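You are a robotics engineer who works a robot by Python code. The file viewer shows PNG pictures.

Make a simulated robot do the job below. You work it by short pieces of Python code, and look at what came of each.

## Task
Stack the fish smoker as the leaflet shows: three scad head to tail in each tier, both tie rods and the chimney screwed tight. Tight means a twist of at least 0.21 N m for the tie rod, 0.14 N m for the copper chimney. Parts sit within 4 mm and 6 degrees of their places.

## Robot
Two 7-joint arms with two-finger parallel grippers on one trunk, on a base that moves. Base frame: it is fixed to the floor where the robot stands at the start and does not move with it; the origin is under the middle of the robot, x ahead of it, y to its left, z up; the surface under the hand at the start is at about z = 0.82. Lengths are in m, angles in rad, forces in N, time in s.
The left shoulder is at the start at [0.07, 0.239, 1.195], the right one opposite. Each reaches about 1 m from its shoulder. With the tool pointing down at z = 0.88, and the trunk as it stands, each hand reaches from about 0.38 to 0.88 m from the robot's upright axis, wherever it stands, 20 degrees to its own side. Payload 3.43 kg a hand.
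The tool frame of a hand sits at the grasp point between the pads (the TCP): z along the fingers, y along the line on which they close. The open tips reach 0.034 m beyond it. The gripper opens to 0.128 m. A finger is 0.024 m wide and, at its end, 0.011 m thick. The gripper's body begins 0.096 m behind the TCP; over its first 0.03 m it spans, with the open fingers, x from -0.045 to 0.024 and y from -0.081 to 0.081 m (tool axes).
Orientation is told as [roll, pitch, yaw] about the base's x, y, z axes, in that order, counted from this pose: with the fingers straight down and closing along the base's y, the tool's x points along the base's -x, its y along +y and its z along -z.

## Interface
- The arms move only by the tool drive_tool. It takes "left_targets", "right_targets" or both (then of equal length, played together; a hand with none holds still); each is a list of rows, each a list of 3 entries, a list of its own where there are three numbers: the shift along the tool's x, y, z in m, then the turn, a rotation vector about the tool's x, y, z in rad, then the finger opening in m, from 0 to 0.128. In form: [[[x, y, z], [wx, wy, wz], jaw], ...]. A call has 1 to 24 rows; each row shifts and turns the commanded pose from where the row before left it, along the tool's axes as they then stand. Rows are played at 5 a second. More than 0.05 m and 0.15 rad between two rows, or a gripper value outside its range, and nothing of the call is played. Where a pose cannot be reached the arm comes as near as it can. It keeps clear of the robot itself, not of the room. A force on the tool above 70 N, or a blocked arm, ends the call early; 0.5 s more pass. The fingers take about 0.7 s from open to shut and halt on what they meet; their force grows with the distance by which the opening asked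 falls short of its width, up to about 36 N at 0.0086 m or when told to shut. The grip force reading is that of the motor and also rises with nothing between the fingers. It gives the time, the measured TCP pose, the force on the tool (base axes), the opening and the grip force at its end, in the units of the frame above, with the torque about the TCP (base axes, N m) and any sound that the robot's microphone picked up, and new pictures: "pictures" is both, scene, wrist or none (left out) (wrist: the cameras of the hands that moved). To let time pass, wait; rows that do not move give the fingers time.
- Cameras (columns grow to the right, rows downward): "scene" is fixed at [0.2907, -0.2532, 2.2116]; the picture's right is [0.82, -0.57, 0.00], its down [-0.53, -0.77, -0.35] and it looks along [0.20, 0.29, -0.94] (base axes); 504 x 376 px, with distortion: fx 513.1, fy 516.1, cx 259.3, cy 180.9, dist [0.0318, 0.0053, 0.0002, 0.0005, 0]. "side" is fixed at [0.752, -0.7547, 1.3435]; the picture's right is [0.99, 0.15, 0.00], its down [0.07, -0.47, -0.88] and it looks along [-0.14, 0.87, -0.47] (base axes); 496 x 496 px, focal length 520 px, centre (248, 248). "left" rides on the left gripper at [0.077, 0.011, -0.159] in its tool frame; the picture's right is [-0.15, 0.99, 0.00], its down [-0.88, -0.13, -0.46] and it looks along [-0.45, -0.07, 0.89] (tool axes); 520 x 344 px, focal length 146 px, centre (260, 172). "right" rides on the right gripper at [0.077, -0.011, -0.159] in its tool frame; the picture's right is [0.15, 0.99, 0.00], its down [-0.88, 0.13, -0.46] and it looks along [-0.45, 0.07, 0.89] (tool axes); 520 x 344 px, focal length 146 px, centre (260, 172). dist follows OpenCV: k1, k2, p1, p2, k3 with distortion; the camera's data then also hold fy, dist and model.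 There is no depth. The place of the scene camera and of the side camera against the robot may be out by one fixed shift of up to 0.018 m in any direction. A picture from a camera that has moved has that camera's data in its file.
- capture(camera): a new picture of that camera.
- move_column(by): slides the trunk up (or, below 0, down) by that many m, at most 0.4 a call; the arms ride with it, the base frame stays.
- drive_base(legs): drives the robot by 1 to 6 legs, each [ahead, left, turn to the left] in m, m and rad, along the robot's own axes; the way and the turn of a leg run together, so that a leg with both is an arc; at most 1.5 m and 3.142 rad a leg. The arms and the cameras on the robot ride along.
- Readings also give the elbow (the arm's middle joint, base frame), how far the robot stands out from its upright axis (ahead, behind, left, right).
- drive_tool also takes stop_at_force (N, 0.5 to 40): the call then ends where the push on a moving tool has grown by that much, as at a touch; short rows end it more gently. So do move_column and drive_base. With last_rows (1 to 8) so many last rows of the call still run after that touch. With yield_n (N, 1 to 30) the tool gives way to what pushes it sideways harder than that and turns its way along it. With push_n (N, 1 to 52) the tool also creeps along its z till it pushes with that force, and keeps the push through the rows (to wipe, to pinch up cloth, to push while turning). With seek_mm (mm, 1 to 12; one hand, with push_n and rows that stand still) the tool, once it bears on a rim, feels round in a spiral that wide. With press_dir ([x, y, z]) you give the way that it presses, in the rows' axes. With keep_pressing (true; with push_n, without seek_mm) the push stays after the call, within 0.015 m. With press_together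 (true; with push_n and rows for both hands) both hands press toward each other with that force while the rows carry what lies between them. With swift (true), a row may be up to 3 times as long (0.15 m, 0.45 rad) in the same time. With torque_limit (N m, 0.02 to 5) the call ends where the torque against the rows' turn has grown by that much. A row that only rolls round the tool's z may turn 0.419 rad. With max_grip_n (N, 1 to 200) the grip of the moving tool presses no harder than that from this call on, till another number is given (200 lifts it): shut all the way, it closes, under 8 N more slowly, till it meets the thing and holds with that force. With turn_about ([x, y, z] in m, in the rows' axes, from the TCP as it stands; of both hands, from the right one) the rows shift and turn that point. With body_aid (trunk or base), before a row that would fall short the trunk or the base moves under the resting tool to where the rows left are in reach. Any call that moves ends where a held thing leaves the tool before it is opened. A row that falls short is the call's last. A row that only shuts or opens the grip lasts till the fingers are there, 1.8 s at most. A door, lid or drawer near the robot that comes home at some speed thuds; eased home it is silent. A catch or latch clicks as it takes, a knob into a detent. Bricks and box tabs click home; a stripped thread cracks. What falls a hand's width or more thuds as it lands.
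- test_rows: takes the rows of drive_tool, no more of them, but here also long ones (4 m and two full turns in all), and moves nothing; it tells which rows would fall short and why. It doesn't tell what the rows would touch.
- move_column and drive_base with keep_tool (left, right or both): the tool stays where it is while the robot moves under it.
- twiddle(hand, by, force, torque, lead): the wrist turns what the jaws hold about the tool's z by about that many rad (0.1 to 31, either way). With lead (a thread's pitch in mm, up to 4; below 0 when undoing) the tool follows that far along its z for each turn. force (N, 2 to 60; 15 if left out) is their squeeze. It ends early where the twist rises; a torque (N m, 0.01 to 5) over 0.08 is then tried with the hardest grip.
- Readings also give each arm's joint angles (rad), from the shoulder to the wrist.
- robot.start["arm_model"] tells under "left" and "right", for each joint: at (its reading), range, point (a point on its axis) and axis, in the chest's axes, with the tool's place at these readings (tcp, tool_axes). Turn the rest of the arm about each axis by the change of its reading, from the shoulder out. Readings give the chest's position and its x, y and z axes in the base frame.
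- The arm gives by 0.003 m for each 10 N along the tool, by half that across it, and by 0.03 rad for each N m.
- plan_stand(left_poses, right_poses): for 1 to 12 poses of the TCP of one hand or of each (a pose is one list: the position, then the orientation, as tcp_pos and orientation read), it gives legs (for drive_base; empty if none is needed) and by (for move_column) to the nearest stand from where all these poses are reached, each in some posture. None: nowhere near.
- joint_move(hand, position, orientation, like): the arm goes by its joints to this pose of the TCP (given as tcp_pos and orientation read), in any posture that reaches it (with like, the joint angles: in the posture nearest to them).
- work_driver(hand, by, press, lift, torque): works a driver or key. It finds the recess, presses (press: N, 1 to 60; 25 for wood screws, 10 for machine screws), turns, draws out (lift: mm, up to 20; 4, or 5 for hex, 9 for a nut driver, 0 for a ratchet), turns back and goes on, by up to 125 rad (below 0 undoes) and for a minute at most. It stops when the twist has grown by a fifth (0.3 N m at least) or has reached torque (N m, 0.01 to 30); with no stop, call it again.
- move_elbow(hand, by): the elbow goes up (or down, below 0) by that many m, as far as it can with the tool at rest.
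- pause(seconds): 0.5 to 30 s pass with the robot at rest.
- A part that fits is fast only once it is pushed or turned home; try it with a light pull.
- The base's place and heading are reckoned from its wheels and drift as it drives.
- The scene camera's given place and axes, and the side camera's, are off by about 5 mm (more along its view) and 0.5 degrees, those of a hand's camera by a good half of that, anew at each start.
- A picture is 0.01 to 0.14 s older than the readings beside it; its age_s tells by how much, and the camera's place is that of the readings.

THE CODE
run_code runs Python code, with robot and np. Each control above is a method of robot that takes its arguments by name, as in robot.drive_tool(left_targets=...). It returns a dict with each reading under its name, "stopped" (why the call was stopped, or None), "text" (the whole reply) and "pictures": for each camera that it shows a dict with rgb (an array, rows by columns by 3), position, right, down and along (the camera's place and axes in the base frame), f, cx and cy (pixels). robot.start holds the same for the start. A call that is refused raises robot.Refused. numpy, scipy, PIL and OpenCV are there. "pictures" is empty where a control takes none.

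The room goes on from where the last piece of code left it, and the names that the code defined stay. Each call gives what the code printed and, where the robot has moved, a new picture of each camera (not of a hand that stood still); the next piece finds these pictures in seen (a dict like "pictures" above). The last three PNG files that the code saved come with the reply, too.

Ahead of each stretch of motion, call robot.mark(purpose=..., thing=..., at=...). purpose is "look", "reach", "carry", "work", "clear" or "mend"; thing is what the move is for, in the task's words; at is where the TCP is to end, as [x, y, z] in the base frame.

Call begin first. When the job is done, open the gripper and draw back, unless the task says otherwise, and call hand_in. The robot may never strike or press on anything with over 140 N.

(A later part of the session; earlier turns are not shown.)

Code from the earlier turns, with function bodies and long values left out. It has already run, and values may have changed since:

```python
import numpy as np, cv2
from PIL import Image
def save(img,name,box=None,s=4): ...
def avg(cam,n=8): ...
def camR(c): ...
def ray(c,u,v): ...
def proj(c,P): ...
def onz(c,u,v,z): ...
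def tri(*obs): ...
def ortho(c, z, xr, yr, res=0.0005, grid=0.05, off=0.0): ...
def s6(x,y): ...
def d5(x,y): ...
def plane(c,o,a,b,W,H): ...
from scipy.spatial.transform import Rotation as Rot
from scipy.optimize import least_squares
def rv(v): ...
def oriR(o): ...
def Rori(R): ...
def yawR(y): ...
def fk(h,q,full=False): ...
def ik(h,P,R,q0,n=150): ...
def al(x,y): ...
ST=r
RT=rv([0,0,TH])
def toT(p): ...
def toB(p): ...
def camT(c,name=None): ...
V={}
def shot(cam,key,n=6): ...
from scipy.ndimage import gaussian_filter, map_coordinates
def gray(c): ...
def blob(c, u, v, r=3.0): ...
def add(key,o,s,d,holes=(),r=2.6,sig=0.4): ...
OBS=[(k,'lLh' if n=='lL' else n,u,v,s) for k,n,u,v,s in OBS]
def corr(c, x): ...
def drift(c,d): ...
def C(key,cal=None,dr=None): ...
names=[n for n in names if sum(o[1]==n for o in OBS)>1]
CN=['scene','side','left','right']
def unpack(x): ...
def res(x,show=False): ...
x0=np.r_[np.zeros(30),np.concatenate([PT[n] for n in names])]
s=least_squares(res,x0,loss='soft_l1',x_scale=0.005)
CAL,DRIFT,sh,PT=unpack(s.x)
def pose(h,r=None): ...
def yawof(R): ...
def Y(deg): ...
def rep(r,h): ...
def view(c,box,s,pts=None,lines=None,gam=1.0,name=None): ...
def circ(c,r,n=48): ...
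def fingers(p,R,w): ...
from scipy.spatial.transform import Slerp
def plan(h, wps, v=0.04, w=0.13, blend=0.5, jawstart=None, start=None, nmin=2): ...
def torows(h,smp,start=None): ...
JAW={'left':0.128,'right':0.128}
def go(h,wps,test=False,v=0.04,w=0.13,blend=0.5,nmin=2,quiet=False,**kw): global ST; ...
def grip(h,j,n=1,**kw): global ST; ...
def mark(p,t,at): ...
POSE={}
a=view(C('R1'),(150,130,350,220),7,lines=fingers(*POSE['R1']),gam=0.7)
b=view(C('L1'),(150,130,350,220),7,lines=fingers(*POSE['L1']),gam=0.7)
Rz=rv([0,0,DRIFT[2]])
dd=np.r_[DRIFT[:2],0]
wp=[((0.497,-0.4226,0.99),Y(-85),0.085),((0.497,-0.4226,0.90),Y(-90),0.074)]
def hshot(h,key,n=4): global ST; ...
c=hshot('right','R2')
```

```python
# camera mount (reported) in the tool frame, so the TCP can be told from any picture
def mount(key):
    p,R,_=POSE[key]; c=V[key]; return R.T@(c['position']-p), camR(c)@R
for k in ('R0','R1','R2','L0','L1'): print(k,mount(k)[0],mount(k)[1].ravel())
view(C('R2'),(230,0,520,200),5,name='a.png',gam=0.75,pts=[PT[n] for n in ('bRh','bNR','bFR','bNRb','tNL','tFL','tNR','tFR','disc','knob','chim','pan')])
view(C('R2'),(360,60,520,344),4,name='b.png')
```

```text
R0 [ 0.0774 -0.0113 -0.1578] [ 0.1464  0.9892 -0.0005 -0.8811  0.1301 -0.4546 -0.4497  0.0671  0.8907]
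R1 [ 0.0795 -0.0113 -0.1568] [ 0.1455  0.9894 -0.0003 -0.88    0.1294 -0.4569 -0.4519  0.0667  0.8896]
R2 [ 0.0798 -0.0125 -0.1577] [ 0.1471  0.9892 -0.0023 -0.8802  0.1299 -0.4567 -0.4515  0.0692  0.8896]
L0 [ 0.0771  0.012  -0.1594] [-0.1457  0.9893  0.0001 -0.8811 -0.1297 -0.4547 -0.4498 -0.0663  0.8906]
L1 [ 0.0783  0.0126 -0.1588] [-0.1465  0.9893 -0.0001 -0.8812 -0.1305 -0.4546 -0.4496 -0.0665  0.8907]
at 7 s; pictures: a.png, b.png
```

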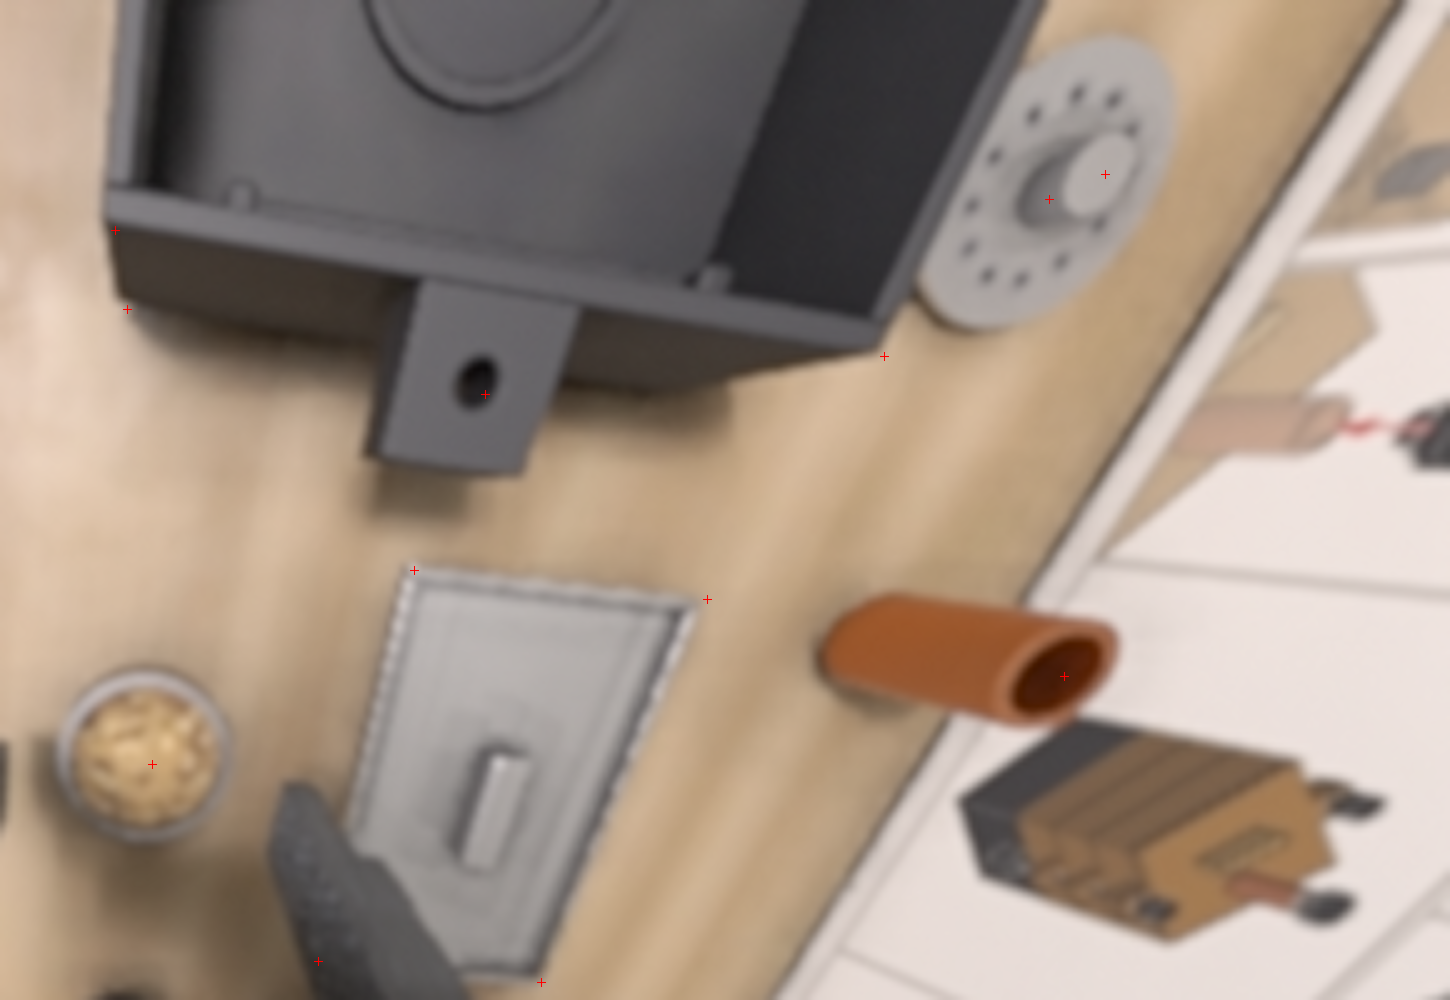

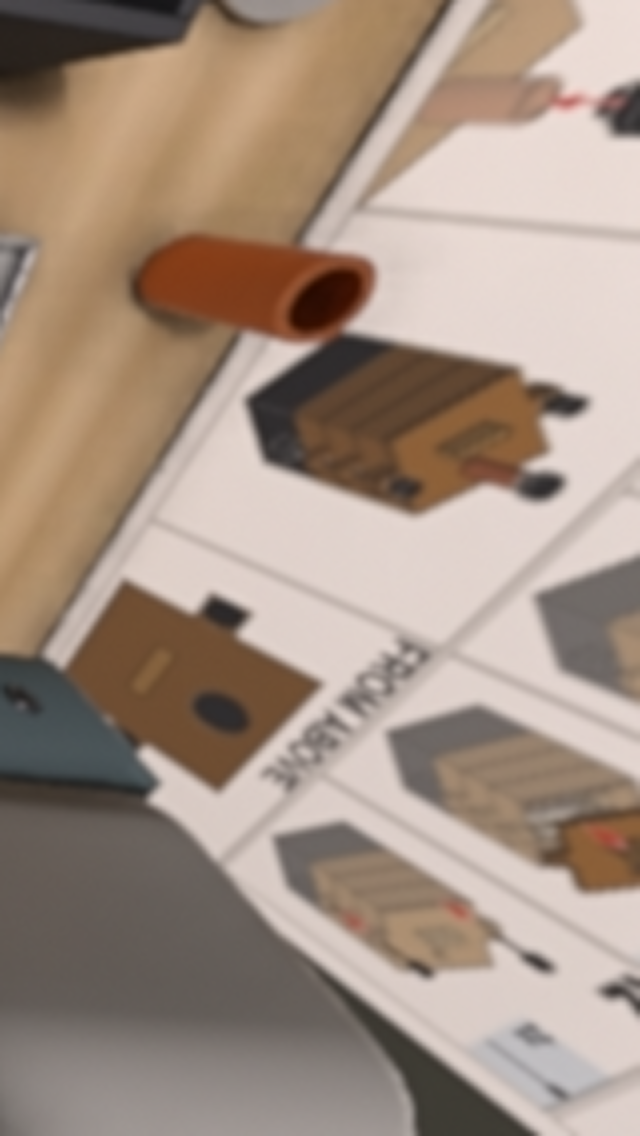

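```python
def Mnom(sg):
    al_=np.array([-0.4508,-sg*0.0667,0.8901]); al_/=np.linalg.norm(al_)
    rt=np.array([-sg*0.0667,0.4508,0.]); rt/=np.linalg.norm(rt)
    return np.array([0.077,sg*0.0114,-0.159]),np.array([rt,np.cross(al_,rt),al_])
MT={'left':Mnom(1),'right':Mnom(-1)}
print(MT)
def campose(c):
    t,M=MT[c['name']]; R=camR(c).T@M; U,_,Vt=np.linalg.svd(R); R=U@Vt
    return c['position']-R@t,R
def rawpose(h,r=None):
    r=r or ST
    return toT(r[h+'_tcp_pos']), RT.T@oriR(r[h+'_orientation'])
def pose(h,r=None):
    return campose(camT(robot.capture(camera=h)['pictures'][h],h))
PAIRS=[]
for k in ('R0','R1','R2','L0','L1'):
    p,R=campose(V[k]); print(k,p,yawof(R).round(2),'| reading',POSE[k][0],yawof(POSE[k][1]).round(2)); PAIRS.append((V[k]['name'],p,R,POSE[k][0],POSE[k][1])); POSE[k]=(p,R,POSE[k][2])
def rep(r,h):
    p,R=pose(h); p2,R2=rawpose(h,r); PAIRS.append((h,p,R,p2,R2))
    print(h,'t',r['time_s'],'p',p,'rpy',np.round(yawof(R),2),'(read-p',np.round((p2-p)*1000,1),') w',r[h+'_width'],'grip',r[h+'_finger_force'],'F',toT(r[h+'_contact_force']).round(1),'T',toT(r[h+'_torque']).round(3),'q',np.round(r[h+'_joint angles'],2),'stopped:',r['stopped'])
    ex=[l for l in r['text'].split('\n') if not any(l.startswith(k) for k in ('left_','right_','time_s','trunk','robot x','stands','chest','left joints','right joints'))]
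    if ex: print('  ',ex)
add('R2',(230,0),5,dict(bRh=(476,382)),r=6)
add('R2',(230,0),5,dict(bNR=(105,217),bFR=(880,346),bNRb=(120,297),knob=(1100,175),chim=(1058,672),pan=(145,755),tNL=(404,565),tFL=(699,597),tFR=(538,977)))
EQZ=[('bLh','bRh'),('bFL','bNL'),('bFR','bNL'),('bNR','bFL'),('ALh','CRh'),('ARh','BLh'),('CLh','BRh'),('ALh','ARh'),('BLh','BRh'),('tFL','tNR'),('tFR','tNL'),('rodN','rodF'),('bLh','bNL')]
EXTRA=[]
SH=sh
def BA(show=True):
    global CAL,DRIFT,SH,PT
    names=sorted({o[1] for o in OBS}); names=[n for n in names if sum(o[1]==n for o in OBS)>1]
    for n in names:
        if n not in PT: PT[n]=tri(*[(C(k),u,v) for k,m,u,v,s in OBS if m==n])[0]
    ix={n:i for i,n in enumerate(names)}
    keys=sorted({o[0] for o in OBS}); G={}
    for k in keys:
        oo=[o for o in OBS if o[0]==k and o[1] in ix]
        if oo: G[k]=(np.array([ix[o[1]] for o in oo]),np.array([o[2:4] for o in oo]),np.array([o[4] for o in oo]),[o[1] for o in oo])
    def res(x,show=False):
        cal={n:x[6*i:6*i+6] for i,n in enumerate(CN)}; dr=x[24:27]; sh=x[27:30]; P=x[30:].reshape(-1,3); r=[]
        for k,(ii,uv,sg,nn) in G.items():
            e=proj(C(k,cal,dr),P[ii])-uv; r+=list((e/sg[:,None]).ravel())
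            if show:
                print(k,'mean',e.mean(0).round(2),'rms',e.std(0).round(2),[(n,ee.round(1).tolist()) for n,ee,s_ in zip(nn,e,sg) if np.abs(ee).max()>2.2*s_])
        for n in CN:
            if n in('scene','side'):
                r+=list((cal[n][:3]-camR(V['S0' if n=='scene' else 'D0'])@sh)/[0.005,0.005,0.008])+list(cal[n][3:]/0.009)
            else: r+=list(cal[n][:3]/0.0025)+list(cal[n][3:]/0.006)
        r+=list(dr/[0.003,0.003,0.005])+list(sh/0.012)
        for a_,b_ in EQZ: r.append((P[ix[a_],2]-P[ix[b_],2])/0.0004)
        pt={n:P[i] for n,i in ix.items()}
        for f in EXTRA: r+=list(np.atleast_1d(f(pt,cal)))
        return np.array(r)
    x0=np.r_[np.concatenate([CAL[n] for n in CN]),DRIFT,SH,np.concatenate([PT[n] for n in names])]
    s=least_squares(res,x0,loss='soft_l1',x_scale=0.005); x=s.x
    CAL={n:x[6*i:6*i+6] for i,n in enumerate(CN)}; DRIFT=x[24:27]; SH=x[27:30]
    for n in names: PT[n]=x[30+3*ix[n]:33+3*ix[n]]
    if show:
        res(x,True); sd=np.sqrt(np.diag(np.linalg.inv(s.jac.T@s.jac)))
        for i,n in enumerate(CN): print(n,CAL[n],sd[6*i:6*i+6])
        print(DRIFT,SH); print({n:PT[n].round(4).tolist() for n in names})
BA()
```

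```text
{'left': (array([ 0.077 ,  0.0114, -0.159 ]), array([[-0.1464,  0.9892,  0.    ],
       [-0.8805, -0.1303, -0.4557],
       [-0.4508, -0.0667,  0.8901]])), 'right': (array([ 0.077 , -0.0114, -0.159 ]), array([[ 0.1464,  0.9892,  0.    ],
       [-0.8805,  0.1303, -0.4557],
       [-0.4508,  0.0667,  0.8901]]))}
R0 [ 0.3974 -0.3365  1.1617] [ -0.04   0.13 -23.49] | reading [ 0.3979 -0.3369  1.163 ] [ -0.06   0.06 -23.49]
R1 [ 0.5988 -0.3298  1.1622] [-0.15  0.05 -0.05] | reading [ 0.6011 -0.3299  1.1643] [-0.17  0.11 -0.  ]
R2 [ 0.4947 -0.423   0.8976] [  0.03   0.13 -90.03] | reading [ 0.4954 -0.4257  0.8988] [ -0.11   0.17 -90.07]
L0 [0.5582 0.1234 1.1636] [ -0.11   0.01 -23.57] | reading [0.5582 0.1227 1.1633] [ -0.11  -0.06 -23.61]
L1 [0.5616 0.157  1.1623] [-0.1   0.19 -0.12] | reading [0.5631 0.1558 1.1626] [-0.11  0.11 -0.11]
D0 mean [0.01 0.03] rms [0.26 0.16] []
L0 mean [ 0.11 -0.27] rms [0.2  0.33] [('bLh', [0.2, -0.6]), ('bRh', [0.3, -0.7]), ('ALh', [-0.0, -0.4]), ('ARh', [0.1, -0.5]), ('lLh', [0.5, 0.4])]
L1 mean [-0.12  0.19] rms [0.33 0.38] [('CLh', [0.1, 1.0]), ('lLh', [-0.3, -0.5]), ('bFL', [-1.0, 0.2]), ('bFR', [-0.1, 0.9])]
R0 mean [-0.08  0.2 ] rms [0.17 0.34] [('CLh', [-0.5, 0.1]), ('CRh', [-0.1, 1.0])]
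R1 mean [ 0.08 -0.04] rms [0.29 0.37] [('bNL', [0.5, -0.9])]
R2 mean [0.02 0.01] rms [0.12 0.19] []
S0 mean [-0.07  0.38] rms [0. 0.] []
S1 mean [-0.02  0.  ] rms [0.23 0.16] []
scene [-0.0027 -0.     -0.0178 -0.0057  0.002   0.0006] [0.0056 0.0056 0.004  0.0038 0.004  0.0037]
side [-0.0136 -0.0054  0.001   0.0095  0.0057  0.0134] [0.0032 0.0026 0.0031 0.0017 0.0037 0.0028]
left [ 0.0016  0.0007  0.0017  0.0017  0.007  -0.0115] [0.0019 0.002  0.0024 0.0034 0.0027 0.0035]
right [ 0.0022 -0.0007 -0.0015 -0.0046  0.0056 -0.0017] [0.0009 0.0014 0.0021 0.0027 0.0024 0.0036]
[ 0.0002 -0.0011 -0.0072] [-0.0076  0.0018  0.0076]
{'ALh': [0.6941, 0.0575, 0.862], 'ARh': [0.6956, -0.1264, 0.8621], 'BLh': [0.6928, 0.293, 0.862], 'BRh': [0.6937, 0.1088, 0.862], 'CLh': [0.8556, 0.2945, 0.8619], 'CRh': [0.857, 0.1108, 0.8618], 'bFL': [0.6166, -0.1486, 0.8904], 'bFR': [0.6192, -0.301, 0.8908], 'bLh': [0.5428, -0.1345, 0.8908], 'bNL': [0.4692, -0.1517, 0.8907], 'bNR': [0.4719, -0.3043, 0.8903], 'bNRb': [0.4724, -0.304, 0.8255], 'bRh': [0.5458, -0.3181, 0.8908], 'blkF': [0.6457, -0.5639, 0.8729], 'blkN': [0.5861, -0.5608, 0.8724], 'cap': [0.5023, -0.5319, 0.8433], 'chim': [0.7114, -0.3517, 0.8791], 'disc': [0.6917, -0.2493, 0.8262], 'knob': [0.6913, -0.2499, 0.8387], 'lLh': [0.8602, 0.0607, 0.8322], 'pan': [0.4963, -0.4203, 0.8394], 'ring': [0.5441, -0.226, 0.8251], 'rodF': [0.6437, -0.5599, 0.9792], 'rodN': [0.5847, -0.5566, 0.9792], 'tFL': [0.6537, -0.3496, 0.8279], 'tFR': [0.6595, -0.4896, 0.8288], 'tNL': [0.5633, -0.3543, 0.8289], 'tNR': [0.5718, -0.4938, 0.8278]}
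at 7 s; pictures: none, as the robot has not moved
```

```python
def seg(a,b,n=12,m=0.1):
    t=np.linspace(m,1-m,n)[:,None]; return np.array(a,float)*(1-t)+np.array(b,float)*t
def arc(c,r,a0=0,a1=360,n=36):
    t=np.radians(np.linspace(a0,a1,n)); return np.array(c,float)+r*np.stack([np.cos(t),np.sin(t),0*t],1)
def edgefind(c,P,win=2.0,pol=0,chan=None):
    img=c['flt'] if 'flt' in c else c['rgb'].astype(float)
    uv=proj(c,P); tg=np.gradient(uv,axis=0); tg/=np.linalg.norm(tg,axis=1)[:,None]+1e-9; nr=np.stack([tg[:,1],-tg[:,0]],1)
    ss=np.arange(-win-0.75,win+0.76,0.125); prof=0
    for k in (-0.7,0,0.7):
        q=uv[:,None]+nr[:,None]*ss[None,:,None]+tg[:,None]*k-0.5
        prof=prof+np.stack([map_coordinates(img[...,i],[q[...,1],q[...,0]],order=3,mode='nearest') for i in range(3)],-1)/3 if False else prof+np.stack([cv2.remap(img[...,i].astype(np.float32),q[...,0].astype(np.float32),q[...,1].astype(np.float32),cv2.INTER_CUBIC) for i in range(3)],-1)/3
    g=prof[:,8:]-prof[:,:-8]; sm=ss[4:-4]
    if chan is not None: g=g@np.array(chan,float); g=g*pol if pol else np.abs(g)
    elif pol: g=g.mean(-1)*pol
    else: g=np.linalg.norm(g,axis=-1)/1.73
    g=gaussian_filter(g,(0,1.5),mode='nearest')
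    i=g.argmax(1); st=g.max(1); ok=(i>0)&(i<len(sm)-1)&(uv[:,0]>2)&(uv[:,1]>2)&(uv[:,0]<img.shape[1]-2)&(uv[:,1]<img.shape[0]-2)
    return uv+nr*sm[i][:,None],nr,st,ok
def fitedges(model,x0,sig=None,wins=(2.5,1.5,1.2),thr=4,verbose=True,extra=None):
    # model(x) -> list of (cam, points[, polarity[, chan]])
    x=np.array(x0,float); x0=x.copy()
    for w in wins:
        M=[]
        for e in model(x):
            q,nr,st,ok=edgefind(e[0],e[1],w,*(e[2:])); ok&=st>thr
            M.append((q,nr,ok*np.clip(st/20,0,1)**0.5))
        def res(x):
            r=[((proj(e[0],e[1])-q)*nr).sum(1)*wt/0.3 for e,(q,nr,wt) in zip(model(x),M)]
            if sig is not None: r.append((x-x0)/sig)
            if extra: r.append(extra(x))
            return np.concatenate(r)
        s=least_squares(res,x,loss='cauchy',x_scale=0.001); x=s.x
    if verbose:
        rr=[]
        for e,(q,nr,wt) in zip(model(x),M):
            d=((proj(e[0],e[1])-q)*nr).sum(1)[wt>0]; rr.append((len(d),round(float(np.median(d)),2) if len(d) else None,round(float(d.std()),2) if len(d) else None))
        print('fit',x,'sd',np.sqrt(np.diag(np.linalg.pinv(s.jac.T@s.jac))).round(5)); 
        if verbose>1: print(rr)
    return x
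cR2,cD0,cS1,cR1=C('R2'),C('D0'),C('S1'),C('R1')
x=fitedges(lambda x:[(c,arc(x[:3],x[3])) for c in (cR2,cS1,cR1)]+[(cD0,arc(x[:3],x[3],0,180))],list(PT['pan'])+[0.028],verbose=2)
PAN=x
ims=[view(cR2,(230,120,290,180),10,lines=[circ(x[:3],x[3])]),view(cD0,(200,350,260,410),10,lines=[circ(x[:3],x[3]),circ([x[0],x[1],0.82],x[3])])]
rg_=PT['ring']
ims2=[view(cR2,(295,0,355,60),10,lines=[arc([rg_[0],rg_[1],0.828],r,200,340,10) for r in (0.029,0.032)],gam=0.6),view(cD0,(200,270,260,330),10,lines=[arc([rg_[0],rg_[1],0.828],r,20,60,10) for r in (0.029,0.032)],gam=0.5)]
Image.fromarray(np.vstack([np.hstack(ims),np.hstack(ims2)])).save('a.png')
```

```text
fit [ 0.496  -0.4202  0.8376  0.0256] sd [0.0002 0.0002 0.0003 0.0002]
[(19, -0.08, 0.7), (29, 0.07, 0.51), (18, -0.73, 1.0), (28, 0.06, 0.53)]
at 7 s; pictures: a.png
```

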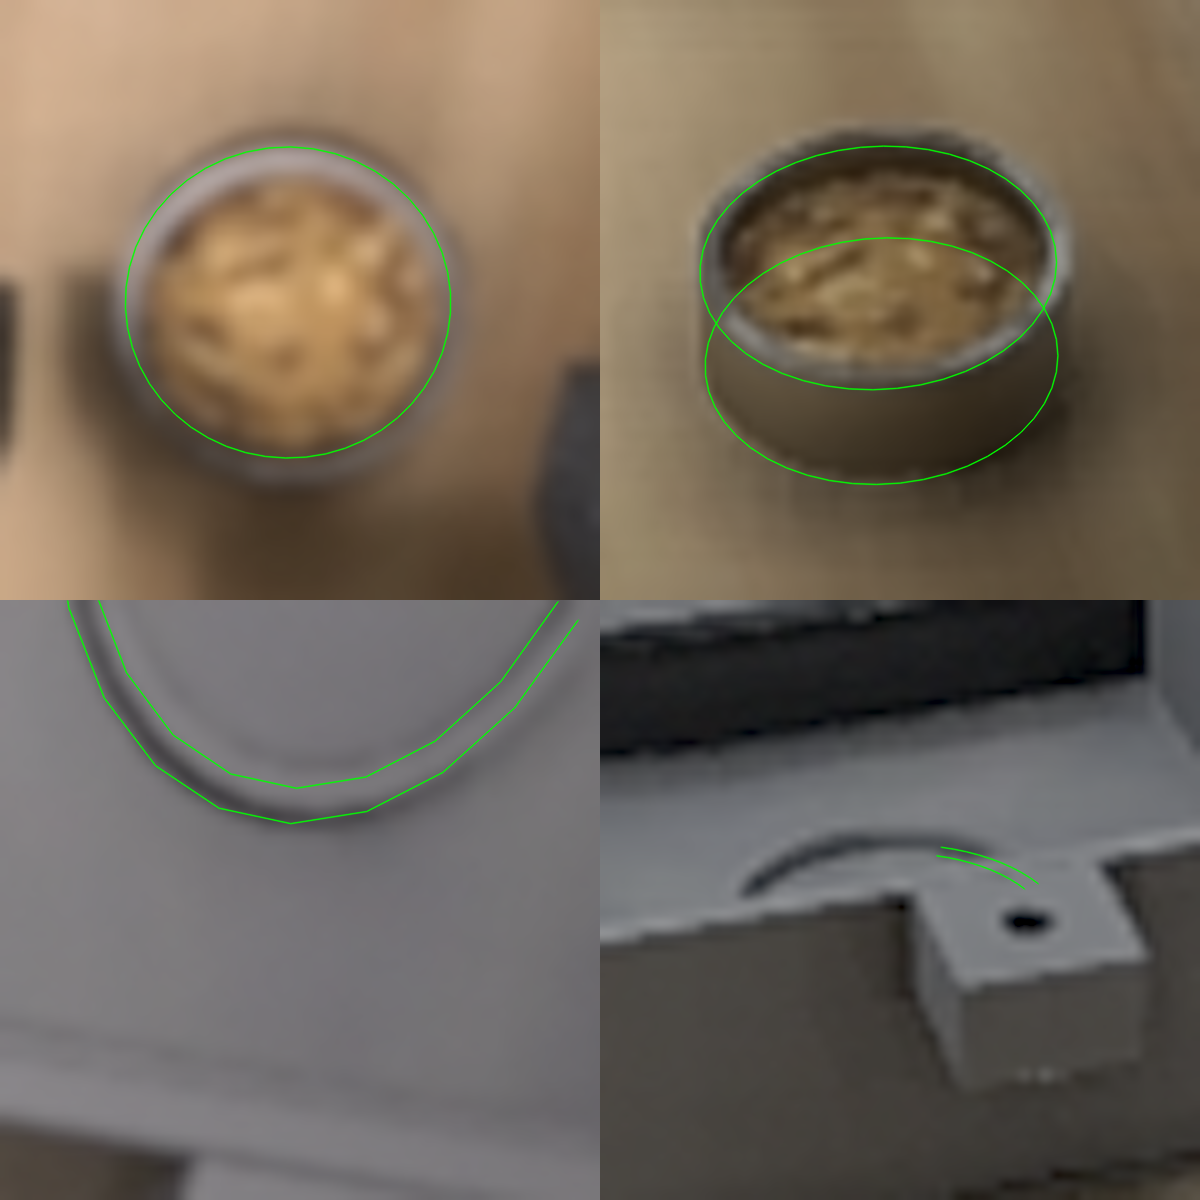

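```python
mark('reach','chip pan',(0.496,-0.4202,0.862))
go('right',[((0.496,-0.4202,0.862),Y(-90),0.068)],v=0.02)
grip('right',0.0,max_grip_n=15)
PG=pose('right'); print(PG[0])
hshot('right','R3')
view(C('R3'),(200,110,320,220),8,lines=[circ([0.496,-0.4202,0.84],0.027)]+fingers(*POSE['R3']),name='a.png')
```

```text
right t 8.6 p [ 0.4956 -0.4189  0.8615] rpy [ -0.3    0.13 -90.07] (read-p [0.4 0.4 1.4] ) w 0.0682 grip 0.1 F [0.4 0.4 0.9] T [-0.047 -0.034  0.02 ] q [ 1.46  0.95 -1.78  2.44 -1.84  1.43 -0.06] stopped: None
right t 10.0 p [ 0.495  -0.4186  0.8612] rpy [ -0.02  -0.01 -90.07] (read-p [ 0.3 -1.3  1.4] ) w 0.0523 grip 14.1 F [-0.3 -1.  -1. ] T [-0.026 -0.01   0.01 ] q [ 1.46  0.95 -1.78  2.44 -1.84  1.43 -0.05] stopped: None
[ 0.495  -0.4186  0.8612]
at 10 s; pictures: scene, right, side, a.png
```

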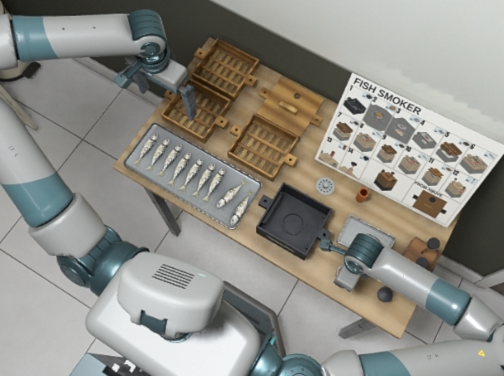

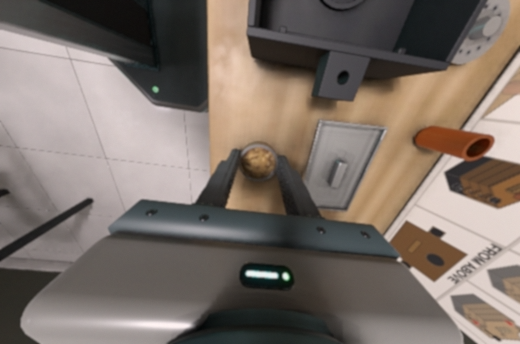

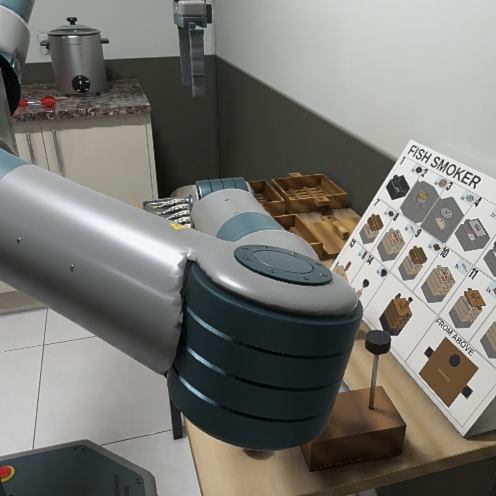

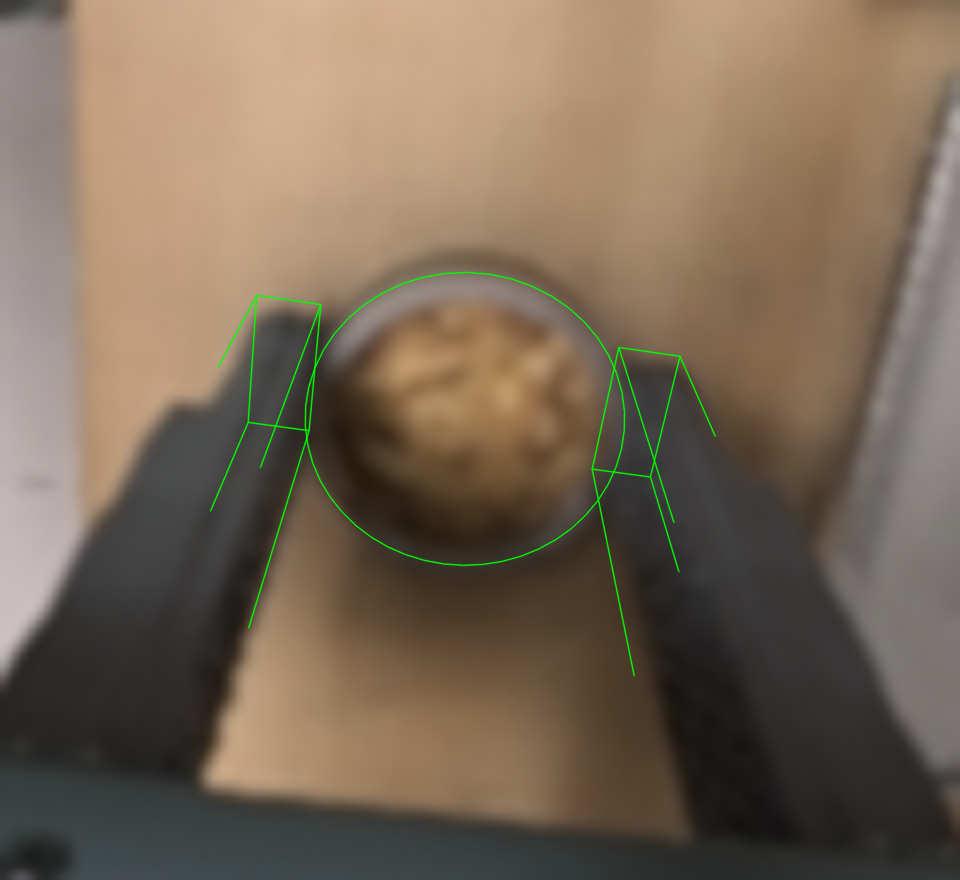

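```python
BC=(PT['bLh']+PT['bRh'])/2; print(BC)
mark('carry','chip pan',(BC[0],BC[1],0.867))
go('right',[((0.497,-0.415,0.965),None,None),((BC[0]-0.001,BC[1]-0.002,0.965),None,None),((BC[0]-0.001,BC[1]+0.001,0.885),Y(-90),None)],v=0.035)
c=hshot('right','R4')
view(c,(150,0,380,230),6,name='a.png',gam=0.7,pts=[PT[n] for n in ('bLh','bRh','bNR','bFR','bNL','bFL')],lines=[circ([BC[0],BC[1],0.829],0.032)])
```

```text
[ 0.5443 -0.2263  0.8908]
right t 13.5 p [ 0.5462 -0.2259  0.8869] rpy [ -0.    -0.09 -90.04] (read-p [-1.1 -0.6  0.5] ) w 0.0523 grip 13.7 F [0.6 0.5 0.6] T [-0.005  0.013  0.01 ] q [ 1.52  0.41 -1.73  2.17 -1.71  1.45  0.2 ] stopped: None
at 14 s; pictures: scene, right, side, a.png
```

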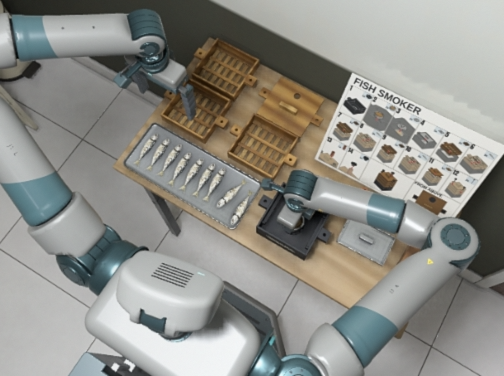

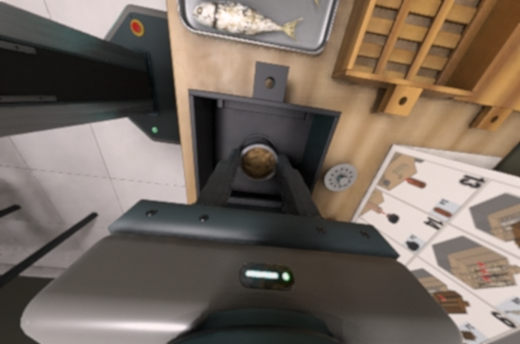

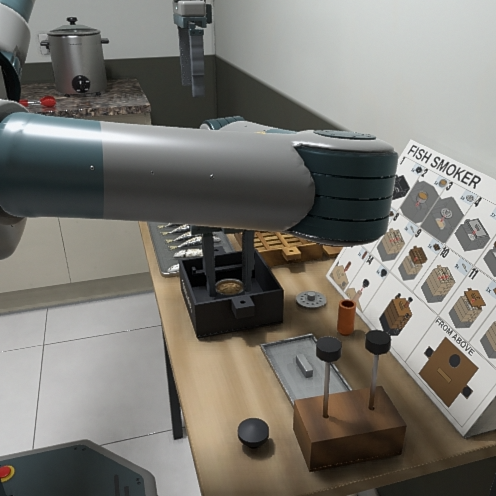

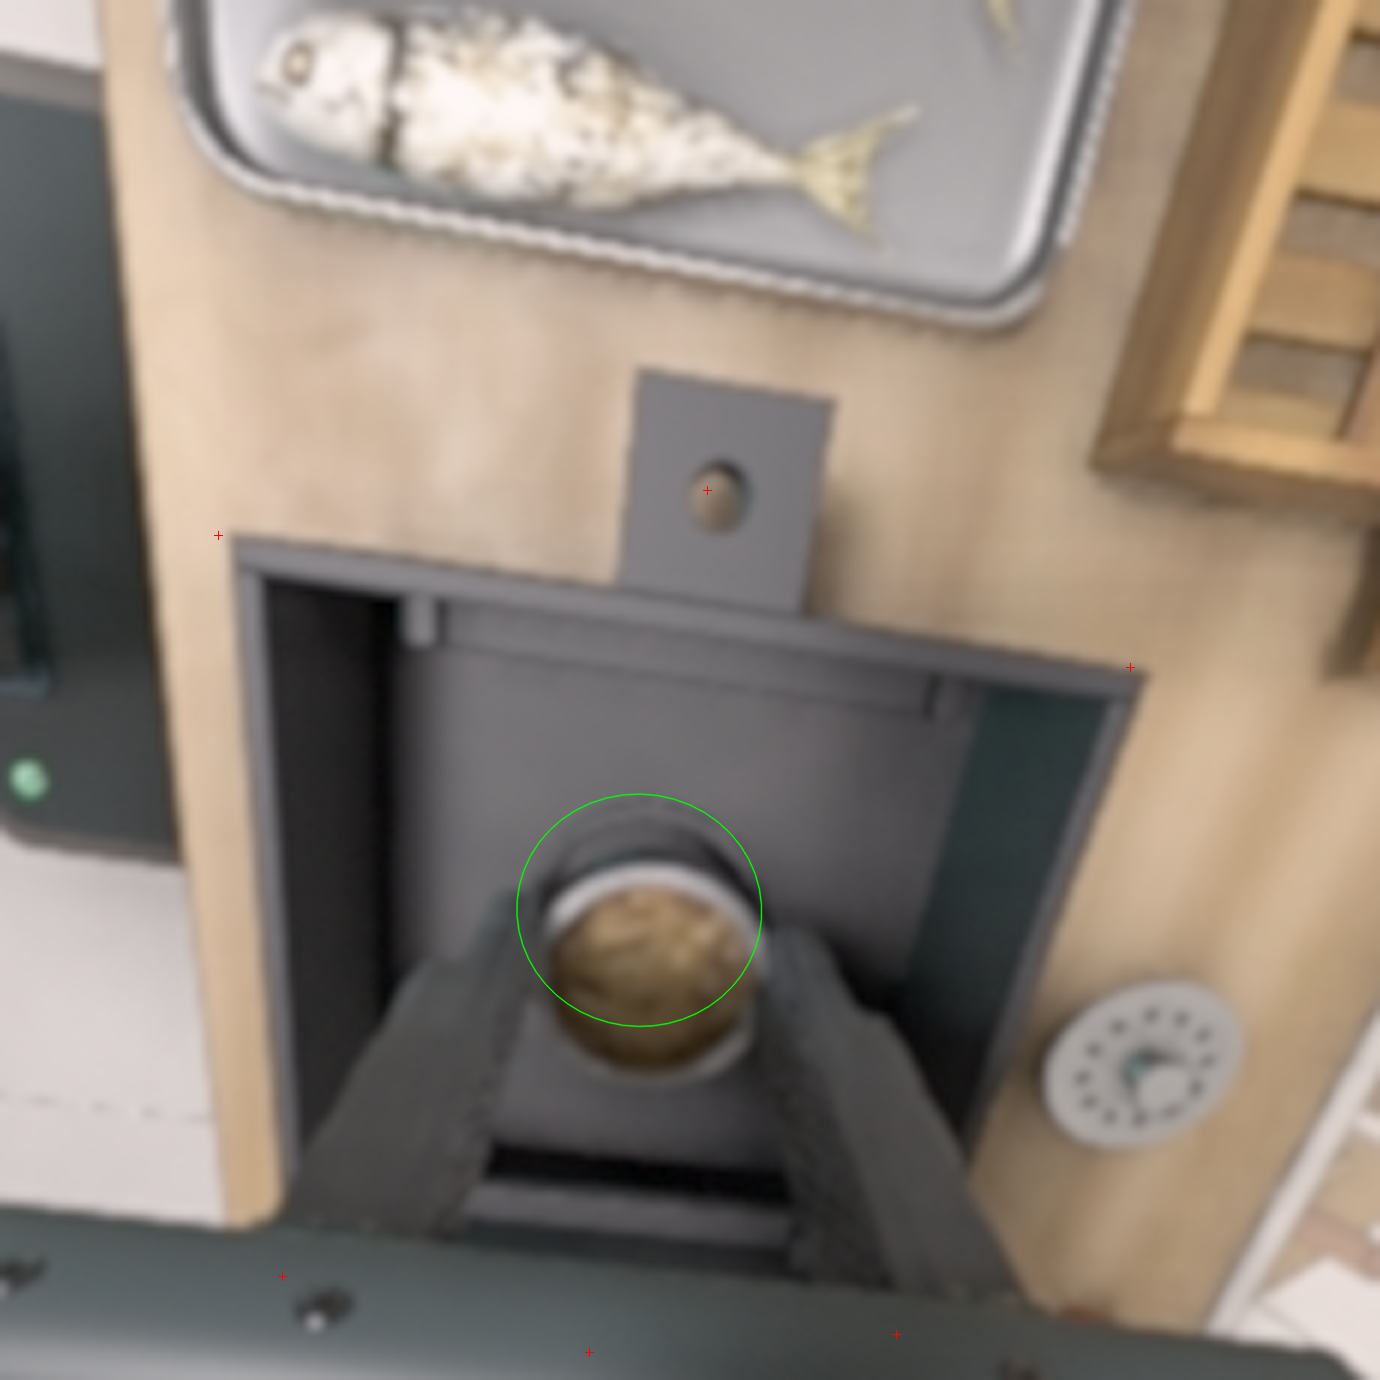

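```python
def Tm(p,R):
    T=np.eye(4); T[:3,:3]=R; T[:3,3]=p; return T
rp=[x for x in PAIRS if x[0]=='right']
# 1:R1 2:R2 3:after descent 4:after grip 5:now
D1=np.linalg.inv(Tm(rp[1][3],rp[1][4]))@Tm([0.497,-0.4226,0.90],Y(-90))
D2=np.linalg.inv(Tm(rp[2][1],rp[2][2]))@Tm([0.496,-0.4202,0.862],Y(-90))
D3=np.linalg.inv(Tm(rp[4][1],rp[4][2]))@Tm([BC[0]-0.001,BC[1]+0.001,0.885],Y(-90))
Ds=[np.eye(4),D1,D1@D2,D1@D2,D1@D2@D3]
def rr(x,show=False):
    T0=Tm(rp[1][1]+x[:3],rv(x[3:])@rp[1][2]); r=[]
    for D,m in zip(Ds,rp[1:]):
        T=T0@D; o=[]
        for p,R in ((m[1],m[2]),(m[3],m[4])):
            e=np.r_[p-T[:3,3],Rot.from_matrix(R@T[:3,:3].T).as_rotvec()]; r+=list(e/([0.001]*3+[0.002]*3)); o.append((e*1000).round(1))
        if show: print(T[:3,3],yawof(T[:3,:3]).round(2),*o)
    return np.array(r)
s=least_squares(rr,np.zeros(6),x_scale=1e-3); rr(s.x,True)
T0=Tm(rp[1][1]+s.x[:3],rv(s.x[3:])@rp[1][2]); CH=[T0@D for D in Ds]
for i in range(3):
    r_=robot.capture(camera='right'); print(r_.keys(), r_['pictures']['right']['position'])
print(ST['text'])
```

```text
[ 0.5996 -0.3303  1.1627] [-0.06  0.18 -0.09] [-0.8  0.6 -0.5 -1.5 -2.3  0.7] [ 1.5  0.5  1.6 -1.9 -1.1  1.6]
[ 0.495  -0.4224  0.8983] [ -0.07   0.11 -90.09] [-0.3 -0.6 -0.7  0.3 -1.6  1.1] [ 0.3 -3.3  0.5  1.1  0.9  0.4]
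[ 0.4962 -0.4196  0.8627] [ -0.09  -0.02 -90.06] [-0.7  0.7 -1.2  2.6  3.7 -0.1] [-0.2  1.1  0.2  0.3  3.4 -0.1]
[ 0.4962 -0.4196  0.8627] [ -0.09  -0.02 -90.06] [-1.2  1.  -1.5  0.2 -1.2 -0. ] [-0.9 -0.2 -0.1  0.3 -0.6 -0.1]
[ 0.5445 -0.2263  0.8864] [ -0.07  -0.01 -90.  ] [ 1.7  0.4  0.5 -1.4 -1.2 -0.7] [ 0.6 -0.2  1.  -0.8 -0.2 -1.2]
dict_keys(['stopped', 'text', 'taken', 'pictures']) [0.5498 0.0769 1.0458]
dict_keys(['stopped', 'text', 'taken', 'pictures']) [0.5498 0.0769 1.0458]
dict_keys(['stopped', 'text', 'taken', 'pictures']) [0.5498 0.0769 1.0458]
time_s: 13.5
left_tcp_pos: [0.4552, 0.3681, 1.1632]
left_orientation: [-0.002, 0.002, 0.408]
left_contact_force: [-0.5, 0.6, -0.1]
left_torque: [0.02, -0.01, 0.0]
left_width: 0.1281
left_finger_force: 0.2
left_joint angles: [-0.333, 2.34, 0.501, 2.08, 2.238, -1.278, 0.733]
left_elbow: [0.1315, 0.4452, 1.4786]
right_tcp_pos: [0.5902, 0.0096, 0.8874]
right_orientation: [-0.001, -0.001, -1.162]
right_contact_force: [0.4, 0.7, 0.6]
right_torque: [-0.01, 0.01, 0.01]
right_width: 0.0523
right_finger_force: 13.7
right_joint angles: [1.52, 0.412, -1.728, 2.168, -1.712, 1.452, 0.197]
right_elbow: [0.7499, -0.2862, 1.1695]
right joints allow a turn about the tool's z of: [2.793, -3.142]
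trunk travel left (down, up): [-0.675, 0.265]
robot x, y, heading: [0.1621, -0.1252, 0.41]
stands out: [0.546, 0.299, 0.625, 0.448]
chest position: [0.1674, -0.1208, 1.1964]
chest axes: [[0.9174, 0.398, -0.0036], [-0.398, 0.9174, -0.001], [0.0029, 0.0023, 1.0]]
at 14 s; pictures: none, as the robot has not moved
```

```python
def fuse(Ts,ws):
    ws=np.array(ws,float)/np.sum(ws)
    return sum(w*T[0] for w,T in zip(ws,Ts)),Rot.from_matrix(np.array([T[1] for T in Ts])).mean(ws).as_matrix()
def setcam(c,p,R):
    t,M=MT[c['name']]; c['position']=p+R@t; c['right'],c['down'],c['along']=M@R.T
def meas(h):
    return fuse([campose(camT(robot.capture(camera=h)['pictures'][h],h)),rawpose(h)],[1,1])
for k,i in (('R1',0),('R2',1),('R3',3),('R4',4)):
    m=rp[1+i]; p,R=fuse([(CH[i][:3,3],CH[i][:3,:3]),(m[1],m[2]),(m[3],m[4])],[2,1,1]); setcam(V[k],p,R); POSE[k]=(p,R,POSE[k][2])
CMD={'right':(CH[4][:3,3],CH[4][:3,:3]),'left':fuse([POSE['L1'][:2],meas('left')],[1,1])}
EST=dict(CMD)
def pose(h,r=None): return CMD[h]
def rep(r,h,K=0.15):
    m=meas(h); c=CMD[h]
    if r['stopped'] or K==1: CMD[h]=m; EST[h]=m
    else: EST[h]=fuse([c,m],[1,1]); CMD[h]=fuse([c,m],[1-K,K])
    p,R=EST[h]
    print(h,'t',r['time_s'],'p',p,'rpy',np.round(yawof(R),2),'(meas-cmd',np.round((m[0]-c[0])*1000,1),(Rot.from_matrix(m[1]@c[1].T).as_rotvec()*1000).round(1),') w',r[h+'_width'],'grip',r[h+'_finger_force'],'F',toT(r[h+'_contact_force']).round(1),'T',toT(r[h+'_torque']).round(3),'q',np.round(r[h+'_joint angles'],2),'stopped:',r['stopped'])
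    ex=[l for l in r['text'].split('\n') if not any(l.startswith(k) for k in ('left_','right_','time_s','trunk','robot x','stands','chest','left joints','right joints'))]
    if ex: print('  ',ex)
def go(h,wps,test=False,v=0.04,w=0.13,blend=0.5,nmin=2,K=0.15,hold=0,**kw):
    global ST
    smp=plan(h,wps,v,w,blend,JAW[h],nmin=nmin); smp+=[smp[-1]]*hold; rows=torows(h,smp)
    if test:
        print(len(rows),robot.test_rows(**{h+'_targets':rows[:24]})['text']); return
    for i in range(0,len(rows),24):
        ST=robot.drive_tool(**{h+'_targets':rows[i:i+24]},**kw)
        if ST['stopped']: break
    JAW[h]=smp[-1][2]; CMD[h]=smp[-1][:2]
    rep(ST,h,K); return ST
def hshot(h,key,n=4):
    shot(h,key,n); setcam(V[key],*EST[h]); POSE[key]=EST[h]+(ST[h+'_width'],); return C(key)
view(C('R3'),(230,0,520,220),5,name='a.png',gam=0.75,pts=[PT[n] for n in ('bRh','bNR','bFR','bNRb','tNL','tFL','tNR','tFR','disc','knob','chim')])
view(C('R4'),(290,0,520,230),6,name='b.png',gam=0.85,pts=[PT[n] for n in ('ARh','disc','knob')])
view(C('R4'),(380,130,520,344),6,name='c.png')
```

```text
at 14 s; pictures: a.png, b.png, c.png
```

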